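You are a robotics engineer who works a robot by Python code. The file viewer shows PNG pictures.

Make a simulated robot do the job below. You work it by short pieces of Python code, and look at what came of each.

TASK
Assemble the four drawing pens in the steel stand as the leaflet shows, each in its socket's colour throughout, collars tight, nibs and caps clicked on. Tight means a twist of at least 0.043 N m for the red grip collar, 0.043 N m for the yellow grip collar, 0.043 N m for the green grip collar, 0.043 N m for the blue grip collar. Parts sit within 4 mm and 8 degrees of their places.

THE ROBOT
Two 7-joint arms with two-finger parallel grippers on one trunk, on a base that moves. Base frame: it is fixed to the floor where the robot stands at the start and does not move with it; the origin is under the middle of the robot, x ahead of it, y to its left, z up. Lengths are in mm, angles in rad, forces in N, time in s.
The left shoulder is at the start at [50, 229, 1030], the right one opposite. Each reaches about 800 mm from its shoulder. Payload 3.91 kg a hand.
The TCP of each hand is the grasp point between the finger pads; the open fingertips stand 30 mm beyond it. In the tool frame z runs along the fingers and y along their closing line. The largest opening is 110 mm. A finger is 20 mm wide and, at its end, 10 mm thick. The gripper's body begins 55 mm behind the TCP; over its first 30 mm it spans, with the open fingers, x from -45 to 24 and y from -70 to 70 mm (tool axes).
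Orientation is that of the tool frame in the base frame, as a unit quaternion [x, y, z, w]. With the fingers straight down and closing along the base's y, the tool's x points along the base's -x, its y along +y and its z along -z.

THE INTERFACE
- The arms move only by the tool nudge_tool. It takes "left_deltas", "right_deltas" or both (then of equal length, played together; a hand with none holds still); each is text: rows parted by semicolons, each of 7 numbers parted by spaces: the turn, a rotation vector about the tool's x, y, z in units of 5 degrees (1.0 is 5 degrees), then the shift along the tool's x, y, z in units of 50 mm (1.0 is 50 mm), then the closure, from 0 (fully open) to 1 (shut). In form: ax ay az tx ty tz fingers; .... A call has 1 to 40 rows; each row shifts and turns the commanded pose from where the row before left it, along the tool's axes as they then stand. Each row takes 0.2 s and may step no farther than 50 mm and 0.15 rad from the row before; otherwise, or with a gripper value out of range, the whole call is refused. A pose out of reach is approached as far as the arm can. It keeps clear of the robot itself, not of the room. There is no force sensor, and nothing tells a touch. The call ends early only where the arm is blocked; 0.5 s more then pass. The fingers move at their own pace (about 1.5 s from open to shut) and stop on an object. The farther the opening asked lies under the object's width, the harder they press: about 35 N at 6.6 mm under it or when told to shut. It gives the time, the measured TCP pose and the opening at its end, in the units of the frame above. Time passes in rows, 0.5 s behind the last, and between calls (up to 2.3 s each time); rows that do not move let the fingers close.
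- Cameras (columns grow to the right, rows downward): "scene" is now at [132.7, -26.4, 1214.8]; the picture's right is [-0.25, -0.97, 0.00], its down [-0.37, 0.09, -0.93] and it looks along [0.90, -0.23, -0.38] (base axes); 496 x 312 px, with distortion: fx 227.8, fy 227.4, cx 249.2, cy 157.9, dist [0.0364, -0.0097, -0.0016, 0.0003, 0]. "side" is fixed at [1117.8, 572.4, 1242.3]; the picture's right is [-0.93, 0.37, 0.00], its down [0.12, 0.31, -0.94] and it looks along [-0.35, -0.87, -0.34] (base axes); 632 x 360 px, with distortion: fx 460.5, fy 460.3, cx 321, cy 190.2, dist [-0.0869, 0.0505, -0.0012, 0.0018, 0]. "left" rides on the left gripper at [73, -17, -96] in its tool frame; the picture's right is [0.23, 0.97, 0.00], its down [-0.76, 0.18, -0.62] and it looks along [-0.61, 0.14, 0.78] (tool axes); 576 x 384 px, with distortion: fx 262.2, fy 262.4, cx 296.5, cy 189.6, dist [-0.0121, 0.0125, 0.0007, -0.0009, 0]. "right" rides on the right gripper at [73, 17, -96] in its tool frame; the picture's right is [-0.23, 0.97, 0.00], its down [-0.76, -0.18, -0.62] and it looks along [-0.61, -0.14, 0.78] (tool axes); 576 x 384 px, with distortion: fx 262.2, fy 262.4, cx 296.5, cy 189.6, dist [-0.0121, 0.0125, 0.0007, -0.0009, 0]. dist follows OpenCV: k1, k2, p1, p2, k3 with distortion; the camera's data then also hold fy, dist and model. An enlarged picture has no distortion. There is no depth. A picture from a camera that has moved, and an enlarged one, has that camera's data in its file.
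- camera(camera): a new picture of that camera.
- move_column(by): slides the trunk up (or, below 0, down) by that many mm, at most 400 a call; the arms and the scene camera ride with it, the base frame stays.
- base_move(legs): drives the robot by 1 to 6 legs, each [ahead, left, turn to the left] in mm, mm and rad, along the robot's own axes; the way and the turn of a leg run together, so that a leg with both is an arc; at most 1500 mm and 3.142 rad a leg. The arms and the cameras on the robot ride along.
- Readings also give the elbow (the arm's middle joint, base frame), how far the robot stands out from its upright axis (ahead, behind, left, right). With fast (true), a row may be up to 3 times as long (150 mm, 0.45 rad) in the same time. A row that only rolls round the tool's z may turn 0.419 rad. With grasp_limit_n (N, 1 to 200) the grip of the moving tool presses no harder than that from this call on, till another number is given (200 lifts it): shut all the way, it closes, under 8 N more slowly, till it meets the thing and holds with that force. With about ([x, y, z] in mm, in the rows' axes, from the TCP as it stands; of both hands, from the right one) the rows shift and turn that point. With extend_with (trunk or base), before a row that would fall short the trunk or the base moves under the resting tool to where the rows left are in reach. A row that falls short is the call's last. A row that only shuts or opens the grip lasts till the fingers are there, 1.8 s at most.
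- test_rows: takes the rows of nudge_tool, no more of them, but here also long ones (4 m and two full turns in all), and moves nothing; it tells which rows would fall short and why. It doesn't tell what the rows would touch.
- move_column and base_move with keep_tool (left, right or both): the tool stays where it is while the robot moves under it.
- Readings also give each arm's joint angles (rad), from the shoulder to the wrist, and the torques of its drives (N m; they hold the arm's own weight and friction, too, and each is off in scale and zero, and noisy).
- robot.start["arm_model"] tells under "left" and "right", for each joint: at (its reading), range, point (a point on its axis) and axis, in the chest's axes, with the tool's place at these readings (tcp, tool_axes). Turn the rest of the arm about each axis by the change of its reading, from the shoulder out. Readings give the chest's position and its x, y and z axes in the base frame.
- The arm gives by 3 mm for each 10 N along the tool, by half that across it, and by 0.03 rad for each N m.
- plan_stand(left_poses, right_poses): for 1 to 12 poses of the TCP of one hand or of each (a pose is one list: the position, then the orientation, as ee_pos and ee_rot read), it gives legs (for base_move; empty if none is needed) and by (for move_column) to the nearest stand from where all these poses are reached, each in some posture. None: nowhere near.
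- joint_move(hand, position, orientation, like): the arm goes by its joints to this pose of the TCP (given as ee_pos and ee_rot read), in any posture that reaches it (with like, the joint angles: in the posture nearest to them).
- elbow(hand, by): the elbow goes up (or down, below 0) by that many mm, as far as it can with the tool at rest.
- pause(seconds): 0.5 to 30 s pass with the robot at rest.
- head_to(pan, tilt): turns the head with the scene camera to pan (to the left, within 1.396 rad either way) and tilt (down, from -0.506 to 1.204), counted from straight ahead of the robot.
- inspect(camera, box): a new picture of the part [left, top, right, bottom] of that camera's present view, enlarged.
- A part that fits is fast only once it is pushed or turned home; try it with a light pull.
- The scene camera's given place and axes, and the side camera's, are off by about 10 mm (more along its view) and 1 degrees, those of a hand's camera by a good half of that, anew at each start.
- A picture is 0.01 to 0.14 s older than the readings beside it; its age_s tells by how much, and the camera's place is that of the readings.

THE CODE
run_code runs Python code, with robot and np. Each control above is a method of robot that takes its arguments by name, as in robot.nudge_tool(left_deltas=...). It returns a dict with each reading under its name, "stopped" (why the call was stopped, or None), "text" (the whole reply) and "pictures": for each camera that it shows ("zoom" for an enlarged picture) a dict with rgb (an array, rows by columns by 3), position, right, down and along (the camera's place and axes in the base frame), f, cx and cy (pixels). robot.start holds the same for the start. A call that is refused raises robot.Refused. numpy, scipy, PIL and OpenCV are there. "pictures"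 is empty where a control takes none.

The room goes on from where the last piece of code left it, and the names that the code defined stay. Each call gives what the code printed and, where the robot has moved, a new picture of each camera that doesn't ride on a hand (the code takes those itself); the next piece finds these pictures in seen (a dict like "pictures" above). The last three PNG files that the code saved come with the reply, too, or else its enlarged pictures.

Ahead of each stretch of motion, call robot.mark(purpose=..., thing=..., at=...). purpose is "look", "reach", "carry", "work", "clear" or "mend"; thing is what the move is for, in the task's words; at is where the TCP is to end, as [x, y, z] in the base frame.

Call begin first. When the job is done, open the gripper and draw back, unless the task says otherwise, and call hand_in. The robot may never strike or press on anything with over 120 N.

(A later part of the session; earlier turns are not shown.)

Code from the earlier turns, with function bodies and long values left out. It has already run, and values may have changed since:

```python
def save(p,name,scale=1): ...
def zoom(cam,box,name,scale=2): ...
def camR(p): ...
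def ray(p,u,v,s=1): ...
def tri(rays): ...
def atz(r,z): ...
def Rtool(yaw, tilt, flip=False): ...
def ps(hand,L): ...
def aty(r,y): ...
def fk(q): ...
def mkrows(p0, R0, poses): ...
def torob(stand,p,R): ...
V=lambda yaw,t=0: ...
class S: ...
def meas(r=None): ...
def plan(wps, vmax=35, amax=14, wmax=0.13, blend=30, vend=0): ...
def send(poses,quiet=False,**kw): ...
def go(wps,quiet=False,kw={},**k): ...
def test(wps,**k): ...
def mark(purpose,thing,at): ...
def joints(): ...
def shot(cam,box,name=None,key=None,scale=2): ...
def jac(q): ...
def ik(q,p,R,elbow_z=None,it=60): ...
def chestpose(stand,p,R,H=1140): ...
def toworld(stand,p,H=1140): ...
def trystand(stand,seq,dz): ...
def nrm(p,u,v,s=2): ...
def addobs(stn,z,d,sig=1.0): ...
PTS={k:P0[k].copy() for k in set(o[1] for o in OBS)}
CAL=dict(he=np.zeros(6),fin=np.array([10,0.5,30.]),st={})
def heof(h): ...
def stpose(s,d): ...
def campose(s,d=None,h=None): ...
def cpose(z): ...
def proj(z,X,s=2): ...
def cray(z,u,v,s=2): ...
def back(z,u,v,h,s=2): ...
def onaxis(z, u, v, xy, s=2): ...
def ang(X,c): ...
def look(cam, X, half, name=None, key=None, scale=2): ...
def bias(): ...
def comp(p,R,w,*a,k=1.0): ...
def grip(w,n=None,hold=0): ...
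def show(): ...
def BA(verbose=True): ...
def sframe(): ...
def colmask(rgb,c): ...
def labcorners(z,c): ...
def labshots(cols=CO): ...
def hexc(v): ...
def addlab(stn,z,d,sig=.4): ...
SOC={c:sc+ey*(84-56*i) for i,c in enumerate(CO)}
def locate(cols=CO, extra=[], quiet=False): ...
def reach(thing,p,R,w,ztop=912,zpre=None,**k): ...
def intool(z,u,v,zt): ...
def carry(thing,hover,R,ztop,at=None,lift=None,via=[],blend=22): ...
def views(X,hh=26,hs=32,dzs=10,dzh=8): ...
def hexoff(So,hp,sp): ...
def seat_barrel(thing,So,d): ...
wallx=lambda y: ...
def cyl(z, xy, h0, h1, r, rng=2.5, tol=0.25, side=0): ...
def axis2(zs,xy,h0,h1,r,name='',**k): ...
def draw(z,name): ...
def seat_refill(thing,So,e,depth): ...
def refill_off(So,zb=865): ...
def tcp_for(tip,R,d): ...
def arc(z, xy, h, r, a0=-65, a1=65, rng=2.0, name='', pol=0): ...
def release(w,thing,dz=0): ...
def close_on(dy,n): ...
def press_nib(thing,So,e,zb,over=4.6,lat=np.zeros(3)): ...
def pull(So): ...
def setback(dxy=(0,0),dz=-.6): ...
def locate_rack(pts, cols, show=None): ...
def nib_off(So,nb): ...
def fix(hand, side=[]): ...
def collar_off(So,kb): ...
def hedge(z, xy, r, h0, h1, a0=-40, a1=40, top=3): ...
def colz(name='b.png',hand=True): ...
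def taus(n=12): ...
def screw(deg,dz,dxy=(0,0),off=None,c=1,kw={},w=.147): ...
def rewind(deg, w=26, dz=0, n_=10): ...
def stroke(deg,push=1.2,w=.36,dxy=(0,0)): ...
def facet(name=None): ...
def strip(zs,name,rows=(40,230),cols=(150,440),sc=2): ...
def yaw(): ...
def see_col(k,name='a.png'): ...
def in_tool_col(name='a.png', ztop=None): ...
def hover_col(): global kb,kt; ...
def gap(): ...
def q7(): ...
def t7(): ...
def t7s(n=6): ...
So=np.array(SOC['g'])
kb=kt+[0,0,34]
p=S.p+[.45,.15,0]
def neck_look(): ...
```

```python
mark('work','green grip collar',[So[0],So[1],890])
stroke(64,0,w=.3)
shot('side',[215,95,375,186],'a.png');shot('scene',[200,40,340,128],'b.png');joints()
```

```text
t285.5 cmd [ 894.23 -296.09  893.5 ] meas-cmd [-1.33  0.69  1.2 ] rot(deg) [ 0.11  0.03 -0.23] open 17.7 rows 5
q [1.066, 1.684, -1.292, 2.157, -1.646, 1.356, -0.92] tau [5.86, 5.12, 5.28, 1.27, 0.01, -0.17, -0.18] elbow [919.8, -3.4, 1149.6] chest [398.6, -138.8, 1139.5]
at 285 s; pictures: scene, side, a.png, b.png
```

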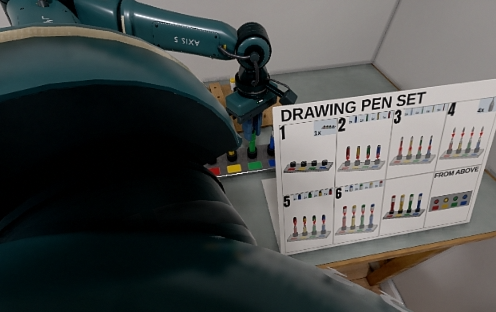

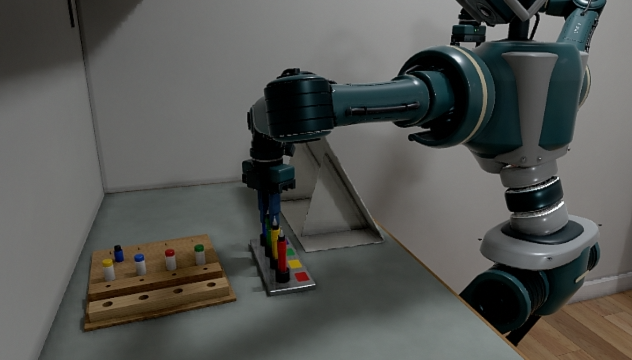

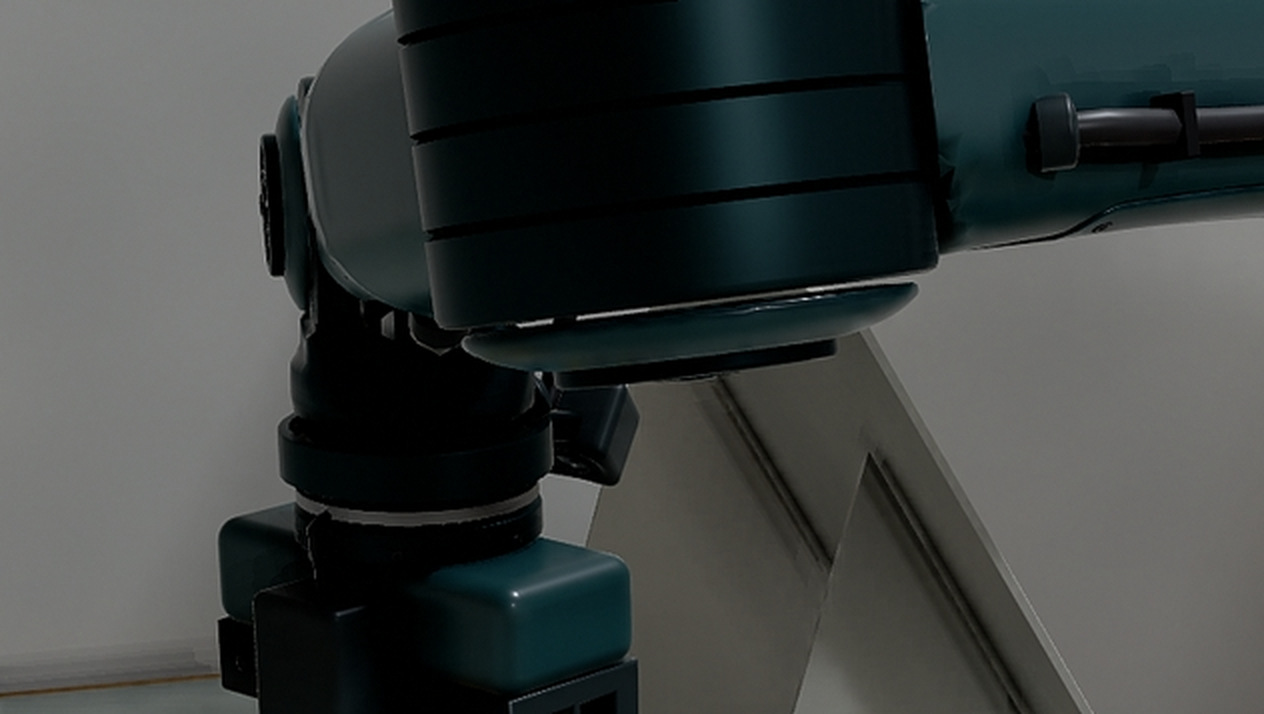

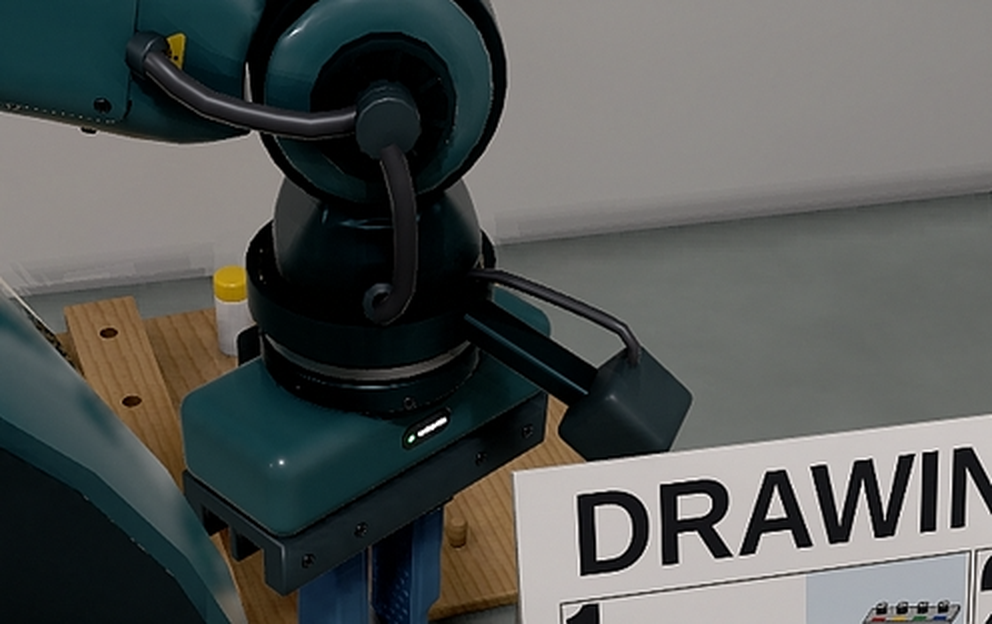

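```python
z=shot('side',[255,120,415,210],'a.png')
z0=shot('side',[215,95,375,186])
A=np.array([771,-296,1045.]);u=np.array([-5,-56,0.]);v=np.array([-31,2.8,-45.]);n=np.cross(u,v);n/=np.linalg.norm(n)
for nm,uv in [('apex',(870,455)),('rib',(830,568)),('rib top',(700,385)),('edge',(1000,590))]:
    o,d=cray(z0,*uv,2);t=(A-o)@n/(d@n);print(nm,o+d*t)
for uv in [(810,660),(600,490),(587,545)]:
    o,d=cray(z0,*uv,2);print(uv,[ (o+d*((y-o[1])/d[1])).round() for y in (-400,-450,-600,-700)])
```

```text
apex [ 693.7  -480.82  957.45]
rib [ 525.19 -954.15  775.66]
rib top [ 594.21 -940.15  873.24]
edge [ 686.28 -391.19  935.24]
(810, 660) [array([ 745., -400.,  917.]), array([ 726., -450.,  900.]), array([ 670., -600.,  850.]), array([ 632., -700.,  816.])]
(600, 490) [array([ 811., -400.,  977.]), array([ 796., -450.,  963.]), array([ 749., -600.,  922.]), array([ 718., -700.,  894.])]
(587, 545) [array([ 816., -400.,  960.]), array([ 800., -450.,  946.]), array([ 754., -600.,  902.]), array([ 723., -700.,  873.])]
at 285 s; pictures: a.png
```

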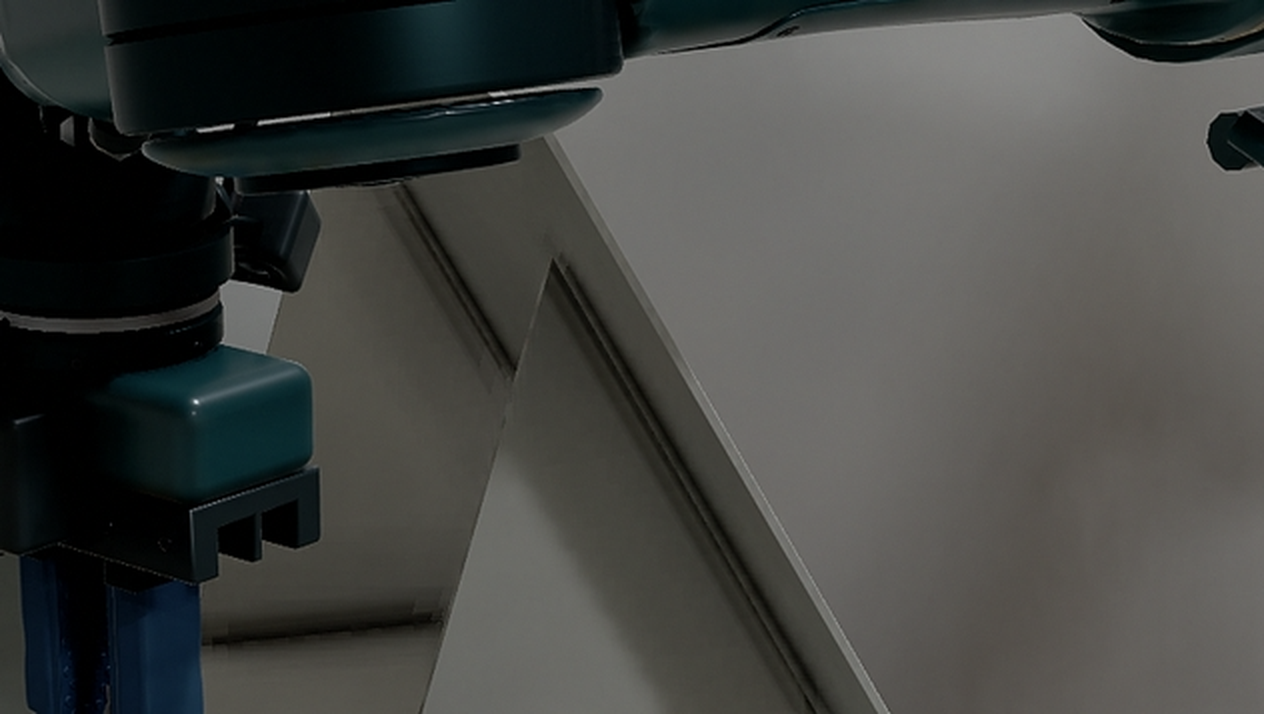

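```python
stroke(np.degrees(q7()+2.9),0,w=.4);print(gap(),q7(),t7())
rewind(333);print(gap(),q7(),t7())
stroke(333,1.0,w=.4);print(gap(),q7(),t7())
colz();joints()
```

```text
t287.0 cmd [ 894.23 -296.09  893.5 ] meas-cmd [-2.23  0.59  0.7 ] rot(deg) [-0.32 -0.01 -0.26] open 17.7 rows 6
([(853.04, 6.2), (854.84, 4.2)], [(878.32, 6.0), (879.12, 10.0)]) -2.901 -0.1
t292.2 cmd [ 894.23 -296.09  893.5 ] meas-cmd [-2.13  0.49  1.  ] rot(deg) [-0.16  0.03 -0.4 ] open 17.0 rows 19
([(852.72, 5.7), (854.48, 2.7)], [(877.8, 5.4), (878.6, 10.1)]) 2.911 -0.15
t296.1 cmd [ 894.23 -296.09  892.5 ] meas-cmd [-1.63  0.69  0.9 ] rot(deg) [-0.33  0.15 -0.34] open 17.0 rows 17
([(852.68, 5.9), (853.64, 2.4)], [(876.84, 7.0), (877.6, 10.9)]) -2.902 -0.11
located 8 rms 1.46 true [ 892.75 -295.8   893.45] true-cmd [-1.48  0.29  0.95] lean [-0.13 -0.31]
collar edges [(852.68, 5.9), (861.88, 5.5), (862.52, 7.0), (863.24, 3.1), (876.84, 7.0), (877.6, 10.6), (888.88, 6.0)]  tool says bottom 853.45
q [1.002, 1.693, -1.232, 2.162, -1.644, 1.34, -2.902] tau [5.51, 7.04, 4.62, 1.62, -0.11, 0.1, -0.11] elbow [921.0, -4.1, 1152.4] chest [397.9, -137.8, 1135.9]
at 296 s; pictures: scene, side, b.png, a.png
```

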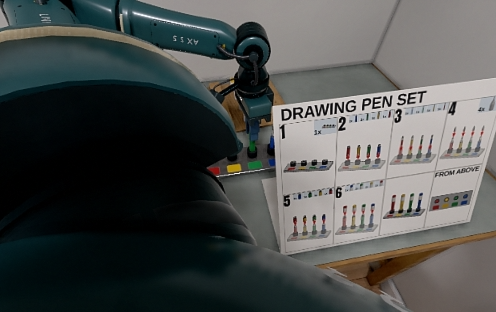

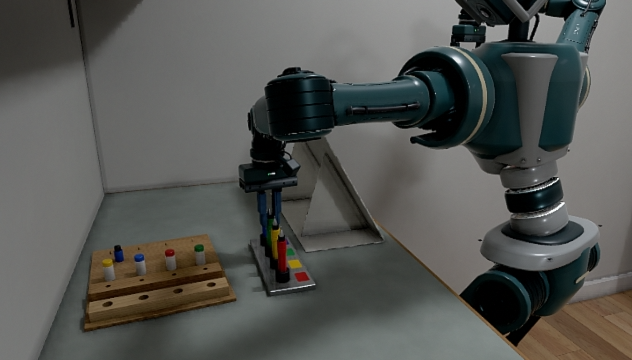

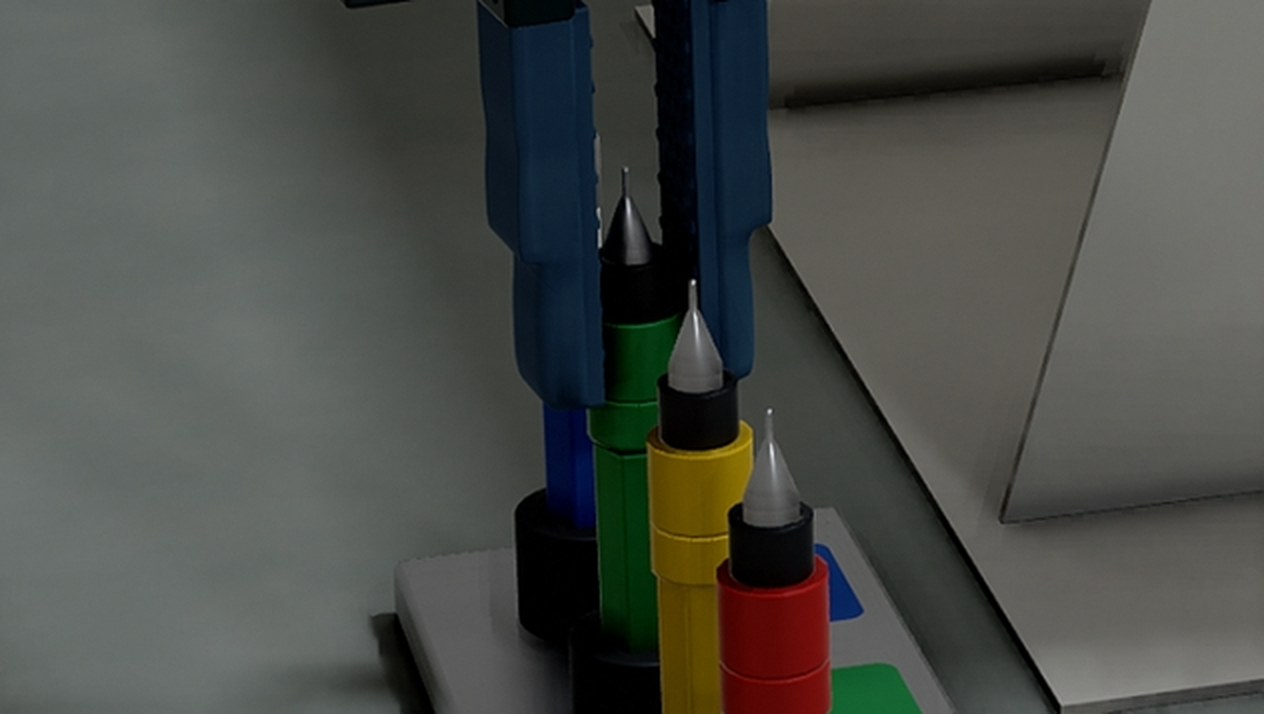

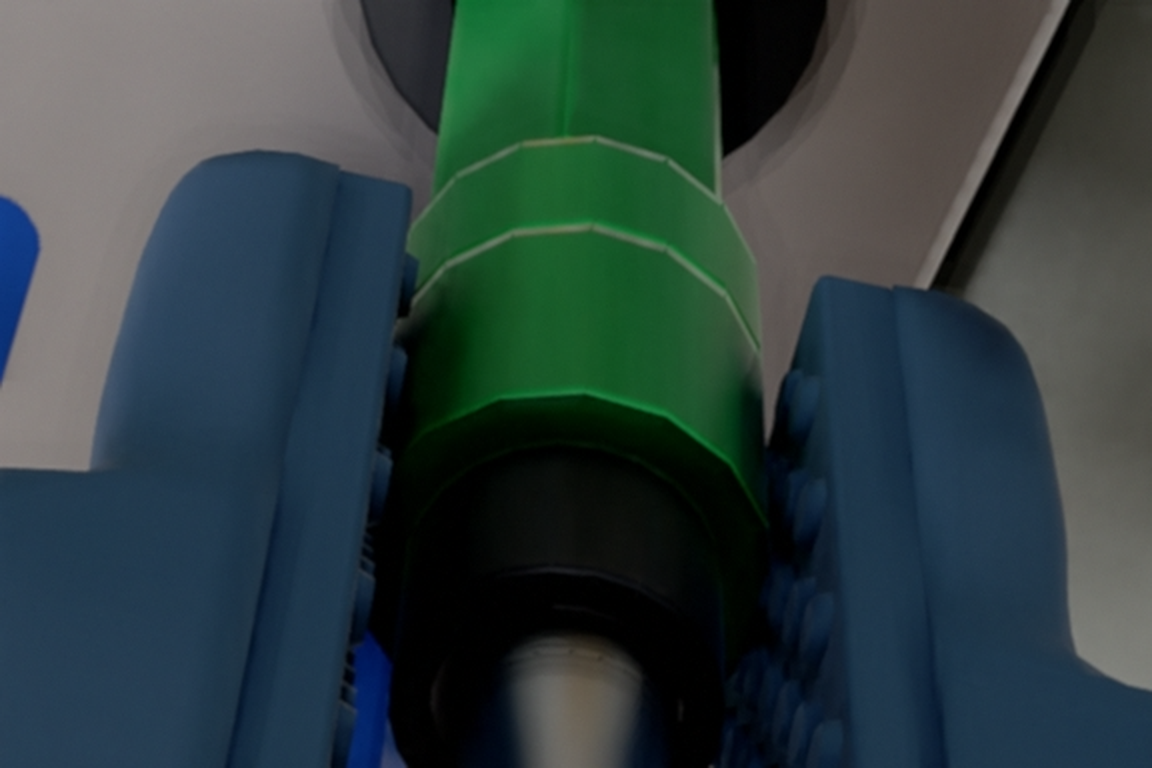

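```python
rewind(333);print(gap(),q7(),t7())
stroke(333,1.1,w=.4,dxy=(-.5,-.2));print(gap(),q7(),t7())
rewind(310,n_=16);F=[facet()];print(gap(),q7(),t7())
stroke(276,.9,w=.36);F.append(facet());print(gap(),q7(),t7())
stroke(34,0,w=.2);F.append(facet());print(gap(),q7(),t7())
strip(F,'c.png');colz(hand=False);joints()
```

```text
t301.4 cmd [ 894.23 -296.09  892.5 ] meas-cmd [-1.73  0.79  0.6 ] rot(deg) [-0.1  -0.06 -0.14] open 16.9 rows 19
([(852.8, 6.4), (853.76, 2.5)], [(876.96, 6.5), (877.72, 10.9)]) 2.916 -0.15
t305.2 cmd [ 893.73 -296.29  891.4 ] meas-cmd [-2.43 -0.21  1.3 ] rot(deg) [ 0.08 -0.08 -0.26] open 16.9 rows 17
([(852.84, 4.0), (853.56, 2.0)], [(876.28, 6.5), (877.0, 10.8)]) -2.896 -0.19
t310.1 cmd [ 893.73 -296.29  891.4 ] meas-cmd [-2.13 -0.21  1.6 ] rot(deg) [-0.21 -0.09 -0.25] open 16.8 rows 18
([(852.64, 3.5), (853.32, 1.6)], [(876.04, 3.2), (876.72, 6.1)]) 2.515 -0.19
t313.9 cmd [ 893.73 -296.29  890.5 ] meas-cmd [-2.53 -0.21  1.7 ] rot(deg) [0.05 0.1  0.01] open 17.1 rows 16
([(851.96, 1.9), (853.28, 2.8)], [(875.44, 2.3), (877.24, 2.4)]) -2.299 -0.23
t315.2 cmd [ 893.73 -296.29  890.5 ] meas-cmd [-2.23 -0.61  1.8 ] rot(deg) [-0.16 -0.01 -0.26] open 17.0 rows 4
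([(852.6, 1.9), (853.28, 1.7)], [(875.36, 6.6), (876.12, 11.0)]) -2.899 -0.35
located 8 rms 2.28 true [ 892.28 -296.48  891.94] true-cmd [-1.45 -0.19  1.44] lean [ 0.02 -0.14]
collar edges [(852.64, 1.8), (860.36, 5.2), (861.04, 6.5), (861.72, 3.0), (875.36, 6.6), (876.16, 11.0), (887.48, 6.3)]  tool says bottom 851.94
q [0.864, 1.696, -1.103, 2.159, -1.632, 1.326, -2.899] tau [5.89, 7.45, 4.94, 1.91, 0.03, -0.23, -0.35] elbow [921.5, -7.6, 1155.7] chest [397.0, -138.6, 1134.2]
at 315 s; pictures: scene, side, c.png, b.png
```

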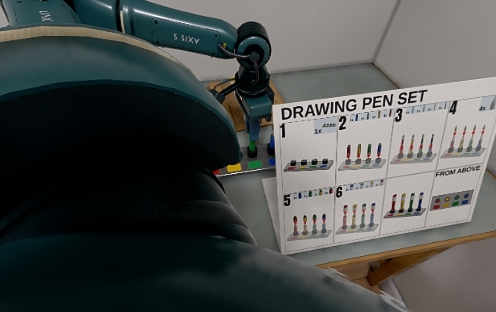

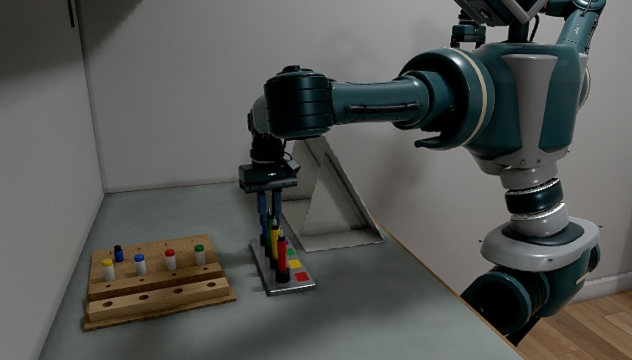

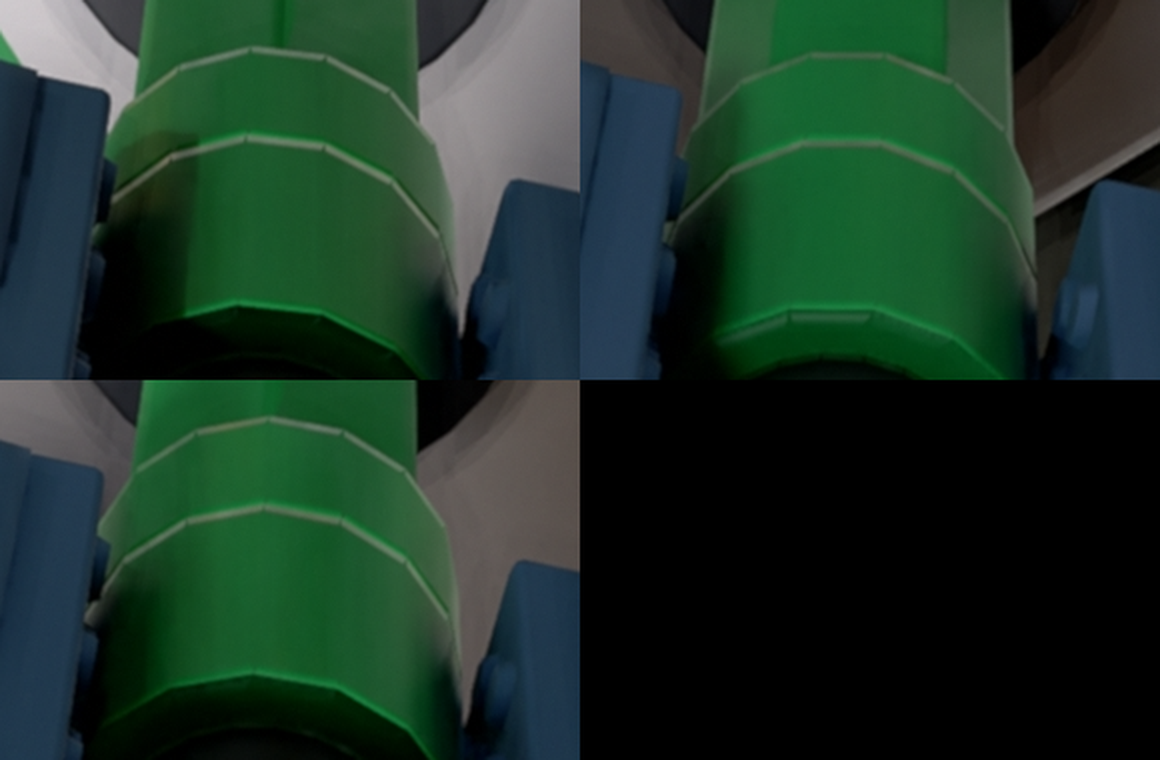

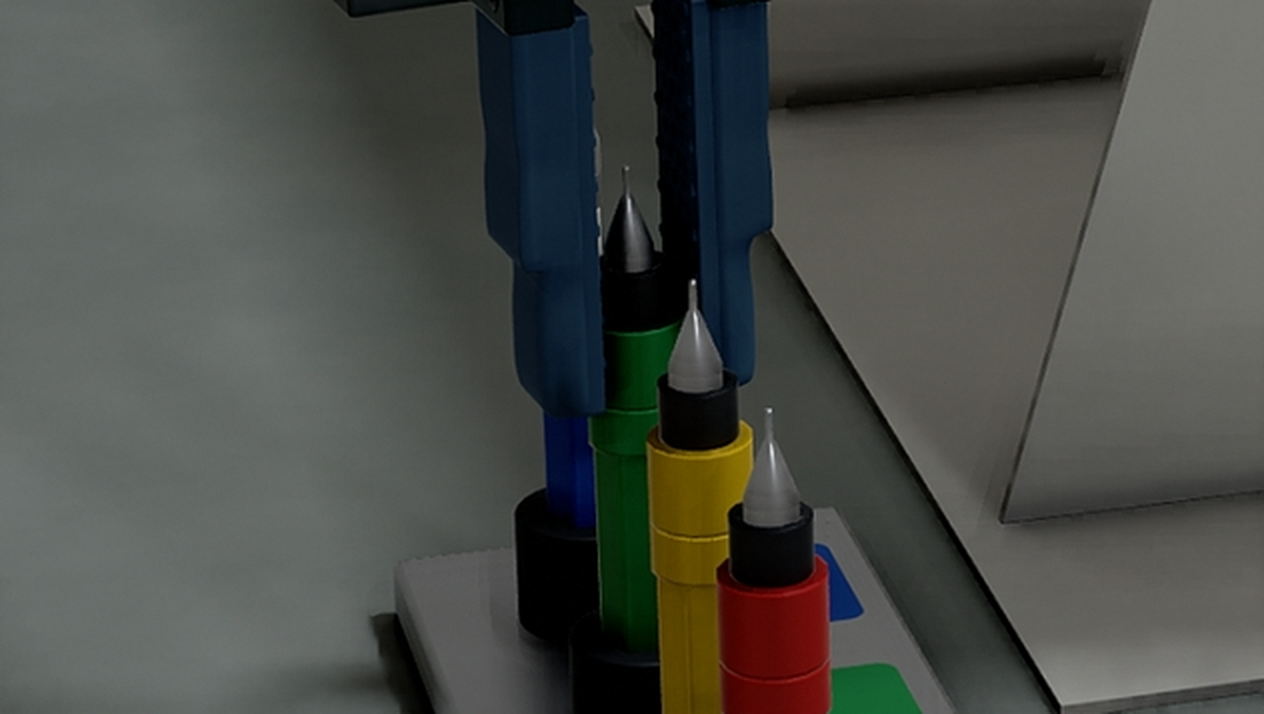

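```python
print(yaw())
Rb=V(-10,17);print(Rb.apply([0,0,1]))
G=np.r_[PTS['col_b'][:2],806.]
pg=tcp_for(G,Rb,22);print(pg)
wps=[(np.r_[S.p[:2],950],V(-62),28,20),(pg+[1,1,105],Rb,28,30),(pg+[1,1,47],Rb,28,14)]
print(test(wps+[(pg+[3,0,0],Rb,28,14)],blend=18,wmax=.145),len(plan(wps,blend=18,wmax=.145)))
sh=np.array([630,-113,1140.]);print(np.linalg.norm(pg-190*Rb.apply([0,0,1])-sh))
```

```text
-85.44564343590297
[ 0.29 -0.05 -0.96]
[1198.45 -389.1   827.04]
every row is in reach 19
593.4332470417046
at 315 s; pictures: scene, side
```

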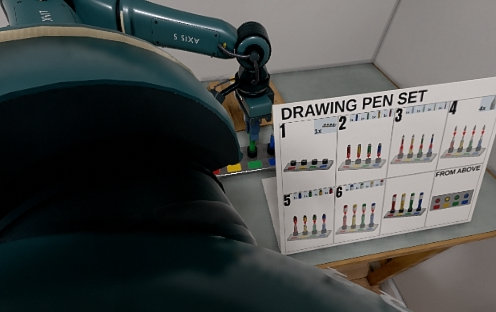

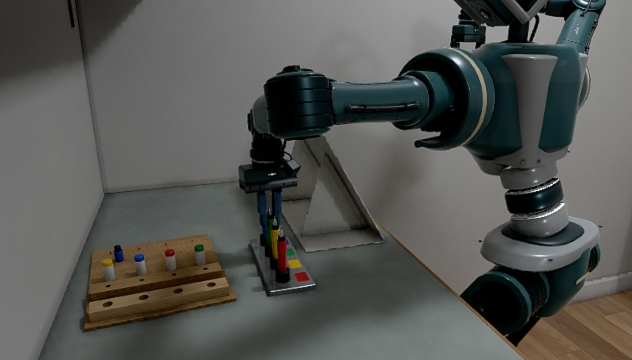

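```python
release(28,'green grip collar')
mark('reach','blue grip collar',pg)
go(wps,blend=18,wmax=.145)
d=see_col('col_b');joints()
p,R=meas();print('goal minus measured', pg-p)
S.s=look('side',PTS['col_b']+[0,0,10],40,'b.png')
shot('left',None,'c.png');
```

```text
t319.9 cmd [1199.45 -388.1   874.04] meas-cmd [-1.95 -1.5  -0.14] rot(deg) [-0.07  0.14 -0.34] open 28.1 rows 19
col_b top far rim arc-ref [-0.72 -0.24] edge 20.8
 body top near rim arc-ref [ 0.64 -0.77] edge 5.9
 foot near rim arc-ref [ 0.51 -0.05] edge 12.6
lateral 2.220446049250313e-15
collar minus measured tcp [ 6.57 -0.86] [ 7.21 -1.62] [ 7.08 -0.9 ] meas-cmd [-1.95 -1.5  -0.14]
q [1.124, 1.096, -1.038, 0.749, -1.988, 1.283, -2.435] tau [12.49, 6.43, 3.48, 2.57, -0.12, -0.41, -0.08] elbow [931.9, -167.0, 1079.7] chest [397.7, -138.2, 1137.6]
goal minus measured [  0.95   0.5  -46.86]
at 320 s; pictures: scene, side, a.png, b.png, c.png
```

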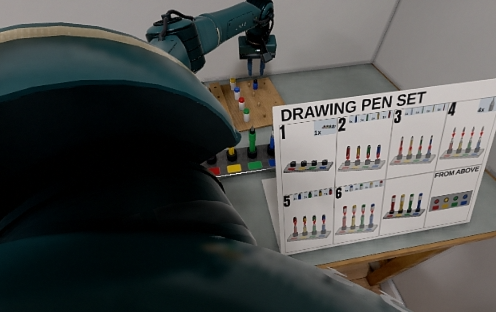

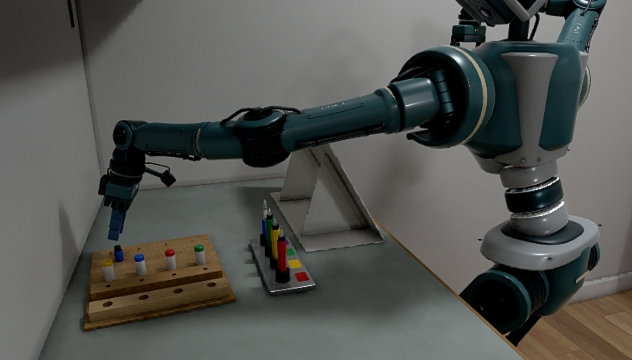

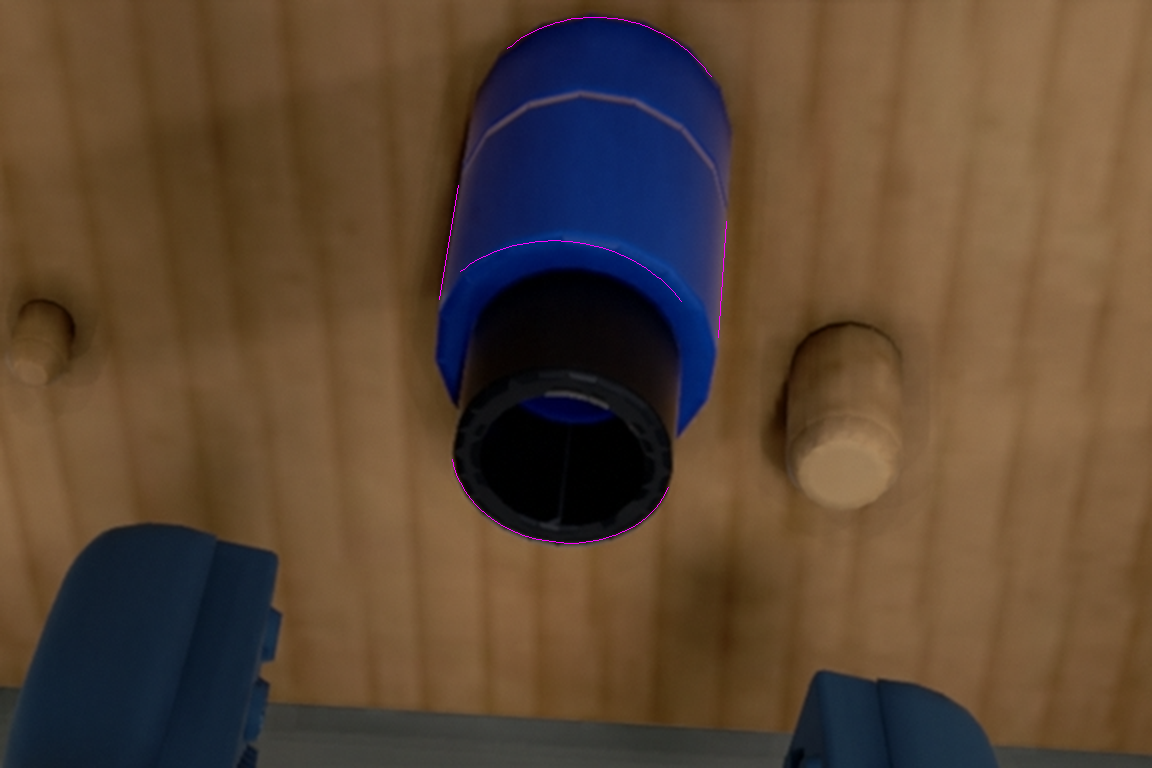

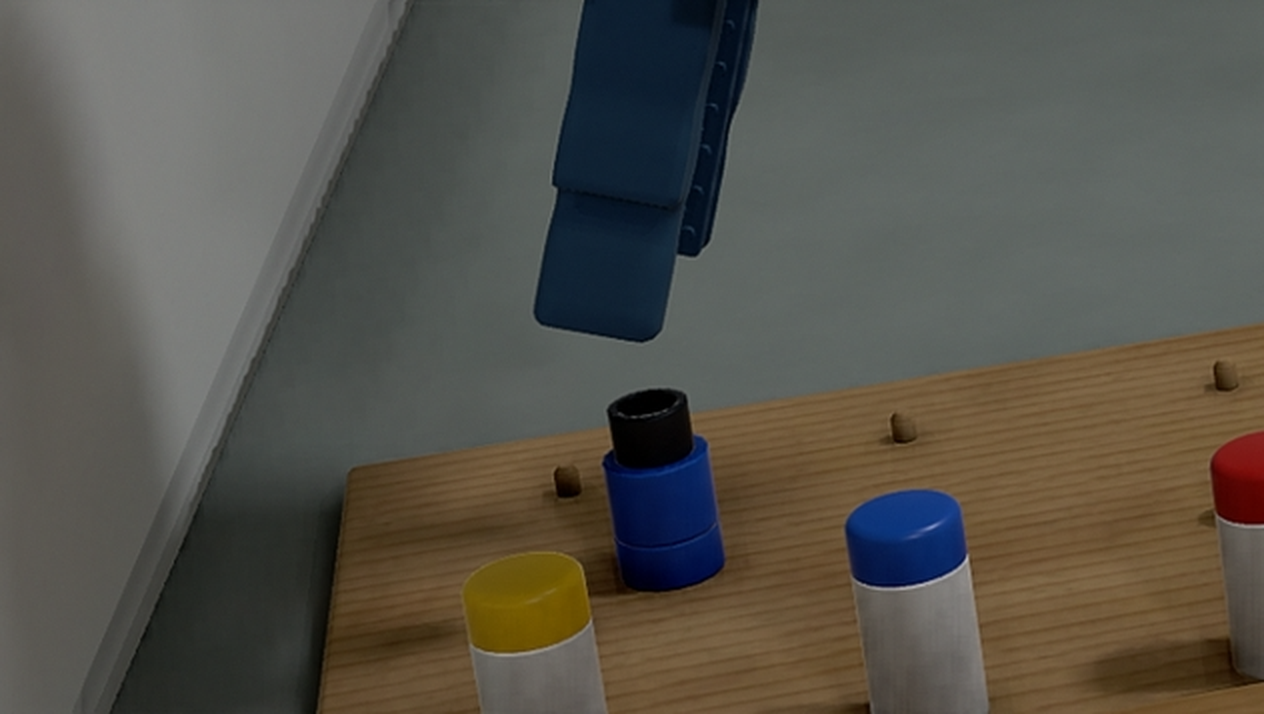

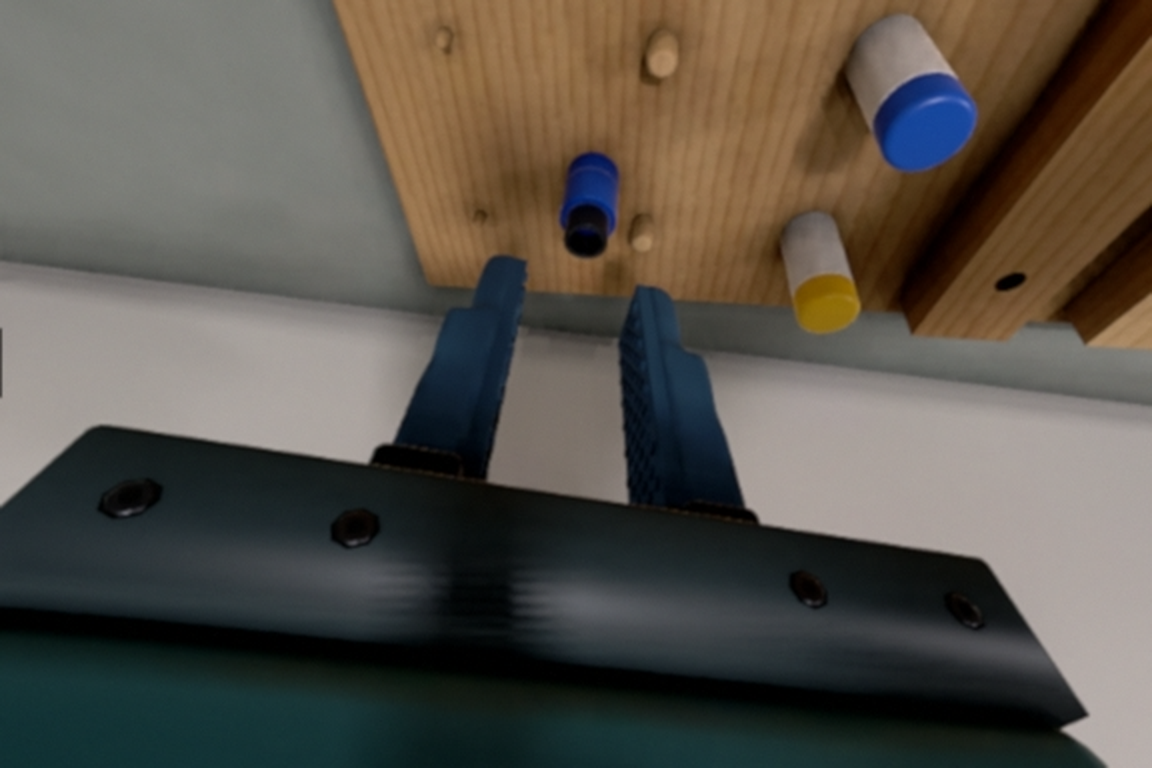

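```python
p=np.r_[S.p[:2]+[-.4,.4],828.2]
go([(p+[0,0,30],S.R,28,10),(p,S.R,28,10)],amax=5,blend=8)
def col_tilt(name='a.png'):
    p,R=meas();X=np.r_[PTS['col_b'][:2],806.];z=look('left',X,22)
    c=arc(z,X,821.4,6.75,110,250,rng=3,name='top far rim')
    c1=arc(z,X,796.3,8.9,-50,50,rng=3,name=' line near rim')
    c2=arc(z,X,787.9,8.9,-45,45,rng=3,name=' foot near rim')
    draw(z,name);out=[]
    for cc,hh in ((c,821.6),(c2,787.6)): out.append(R.inv().apply(np.r_[cc,hh]-p));print('in tool',out[-1])
    return out
k0=col_tilt();joints()
S.s=look('side',PTS['col_b']+[0,0,0],30,'b.png')
```

```text
t321.6 cmd [1199.05 -387.7   828.2 ] meas-cmd [-2.15 -2.3   2.3 ] rot(deg) [-0.07  0.14 -0.34] open 28.1 rows 7
top far rim arc-ref [ 0.73 -1.32] edge 17.7
 line near rim arc-ref [ 0.7  -1.31] edge 13.7
 foot near rim arc-ref [ 0.52 -1.23] edge 13.1
in tool [-5.79  0.05 11.06]
in tool [ 4.29  0.16 43.53]
q [1.056, 1.042, -1.044, 0.661, -1.967, 1.182, -2.456] tau [12.43, 6.78, 3.26, 2.28, -0.05, -0.45, -0.14] elbow [924.4, -179.6, 1059.9] chest [397.7, -138.2, 1137.6]
at 322 s; pictures: scene, side, a.png, b.png
```

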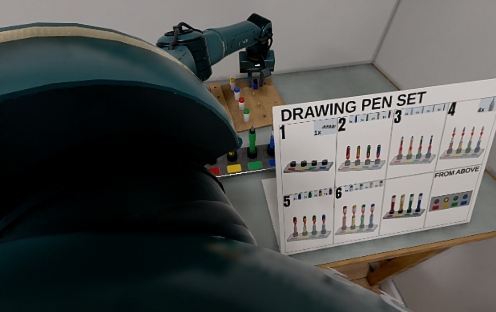

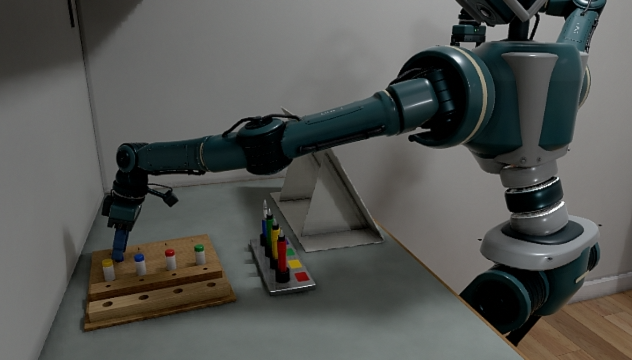

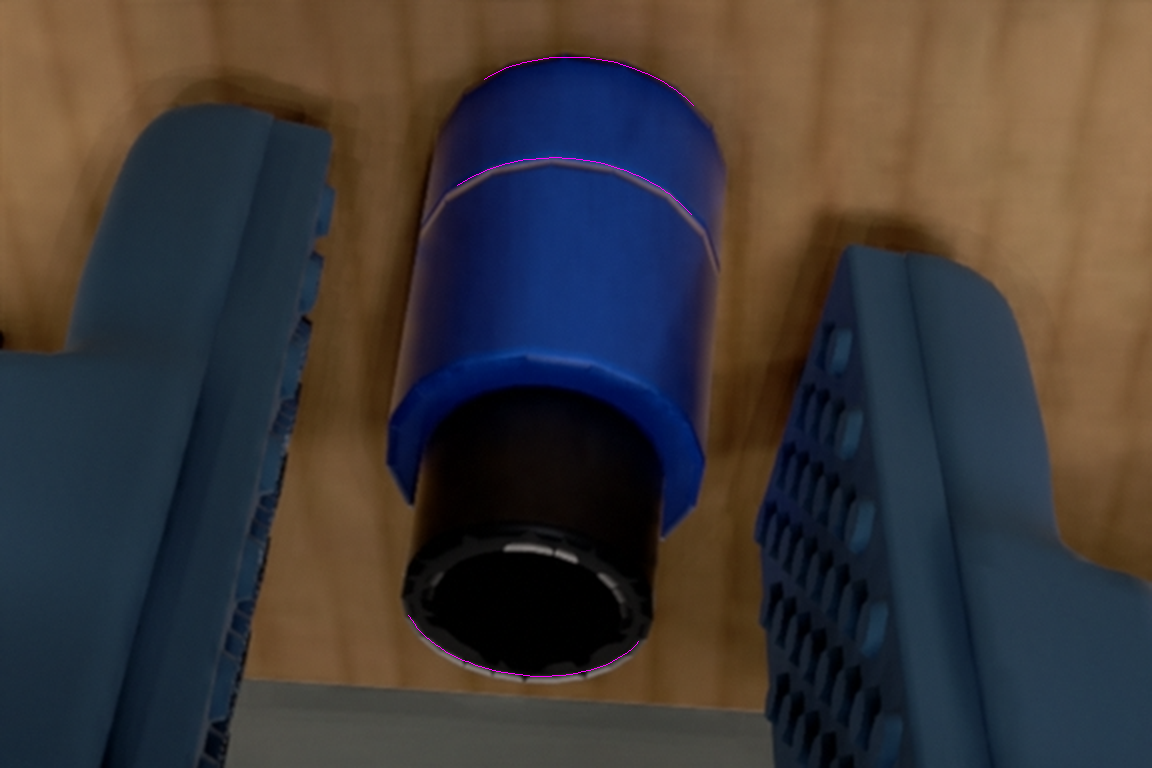

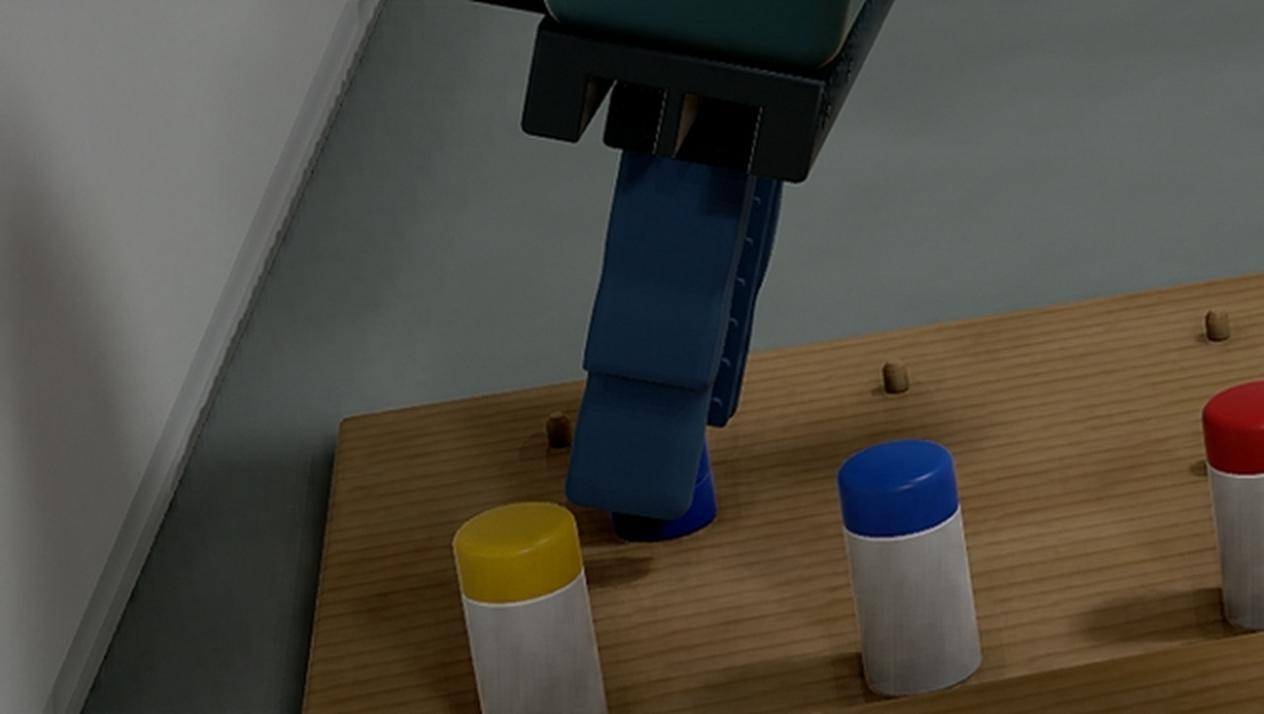

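```python
close_on(0,10)
k0=col_tilt('c.png')
So=np.array(SOC['b'])
# true height at the rack taken as the commanded one
p,R=meas();t,Rc=heof(CAL['he'])
up=S.R.inv().apply([0,0,1.])
def along_ray(k,hh):
    d=k-t;s=((hh-S.p[2])-up@t)/(up@d);return t+d*s
kt,kb=along_ray(k0[0],821.6),along_ray(k0[1],787.6);print(kt,kb,(kt-kb)/34,up)
Rp=V(-62,17)
hov=np.r_[So[:2]+[1.6,.2],908.5]-Rp.apply(kb);print(hov)
mark('carry','blue grip collar',hov-[0,0,54])
wps=[(np.r_[S.p[:2],900],S.R,0,18),(np.r_[.5*(S.p[:2]+hov[:2]),966],V(-40,17),0,28),(np.r_[hov[:2],966],Rp,0,28),(hov,Rp,0,10)]
print(test(wps+[(hov-[0,0,56],Rp,0,10)],blend=25))
```

```text
t322.7 cmd [1199.05 -387.7   828.2 ] meas-cmd [-2.25 -2.3   2.2 ] rot(deg) [-0.07  0.14 -0.34] open 17.5 rows 1
top far rim arc-ref [ 0.81 -1.41] edge 17.9
 line near rim arc-ref [ 0.73 -1.41] edge 13.8
 foot near rim arc-ref [ 0.55 -1.35] edge 12.5
in tool [-6.01 -0.01 11.02]
in tool [ 4.11  0.05 43.48]
[-3.85 -0.34  8.08] [ 5.43 -0.17 40.8 ] [-0.27 -0.   -0.96] [-0.29  0.   -0.96]
[ 886.91 -345.84  949.1 ]
every row is in reach
at 323 s; pictures: scene, side, c.png
```

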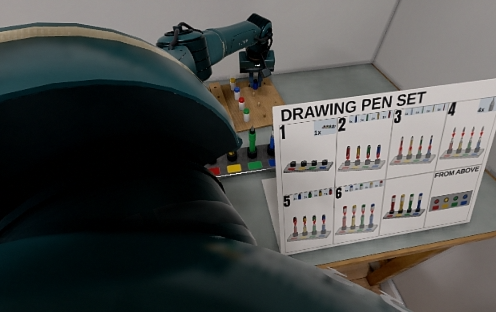

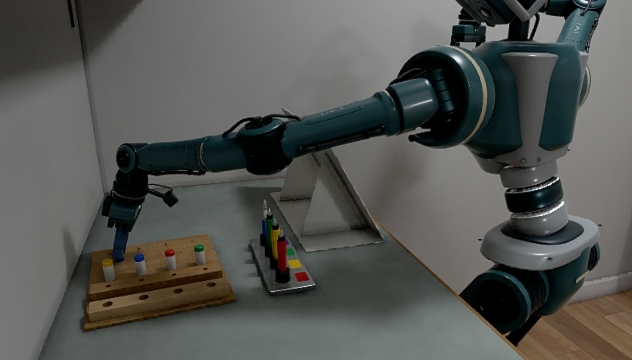

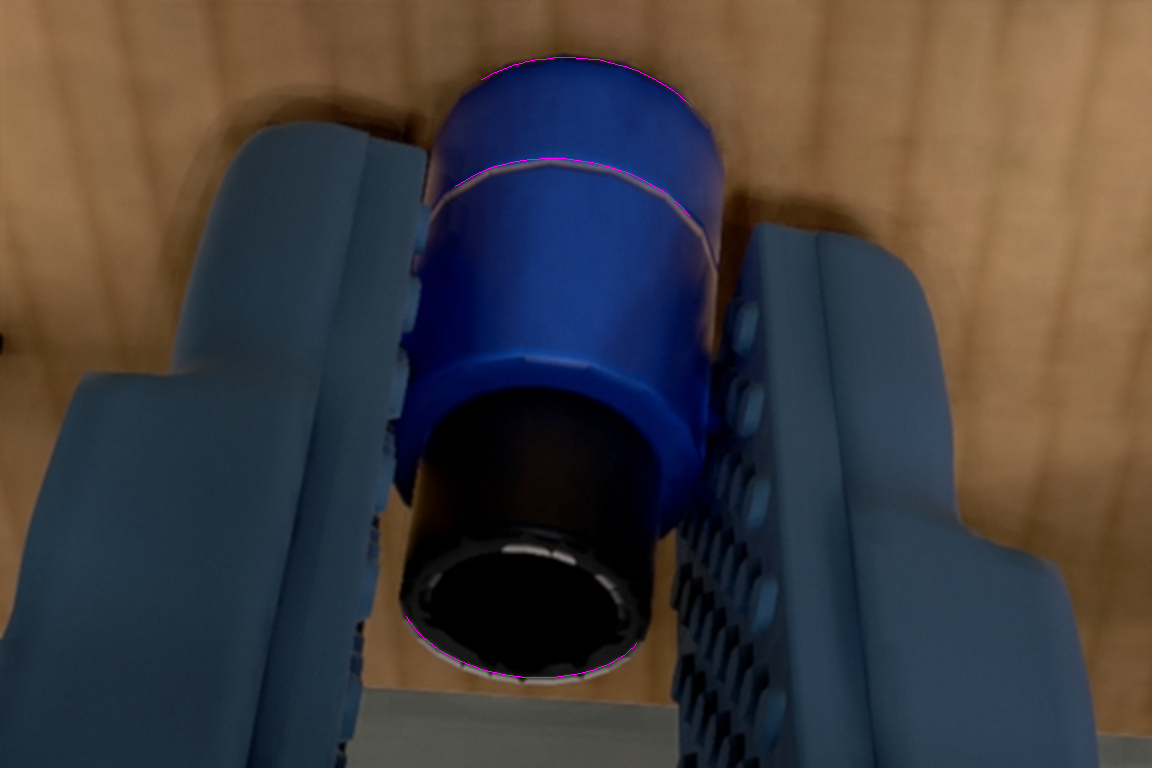

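```python
kb=.6*k0[1]+.4*kb;kt=kb+34*up
hov=np.r_[So[:2]+[1.6,.2],908.5]-Rp.apply(kb)
wps=[(np.r_[S.p[:2],900],S.R,0,18),(np.r_[.5*(S.p[:2]+hov[:2]),966],V(-40,17),0,28),(np.r_[hov[:2],966],Rp,0,28),(hov,Rp,0,10)]
go(wps,blend=25)
hover_col();joints()
```

```text
t326.9 cmd [ 886.21 -344.82  950.41] meas-cmd [-2.81  0.22  1.39] rot(deg) [-0.15 -0.12 -0.26] open 17.4 rows 19
located 0  true [ 883.4 -344.6  951.8] true-cmd [-2.81  0.22  1.39] lean [  7.91 -14.97]
side edges [(910.08, 9.0), (910.76, 3.4), (918.4, 3.7), (919.2, 4.4), (919.96, 2.3), (934.32, 3.4)] tool says bottom 909.9183085923156
top far rim arc-ref [-2.19  0.5 ] edge 2.8
foot near rim arc-ref [-0.05 -0.31] edge 14.6
side lateral of collar vs tool estimate -0.6399999999999983 n [-0.97  0.24]
bottom - socket: by tool [-1.16  0.29] by rim [-1.21 -0.02] top [-3.35  0.79]
q [1.075, 1.693, -1.122, 2.279, -1.768, 1.288, -2.342] tau [5.94, 4.84, 5.2, 0.7, -0.11, -0.42, -0.2] elbow [920.8, -2.2, 1153.8] chest [397.7, -138.2, 1137.3]
at 327 s; pictures: scene, side, a.png, b.png
```

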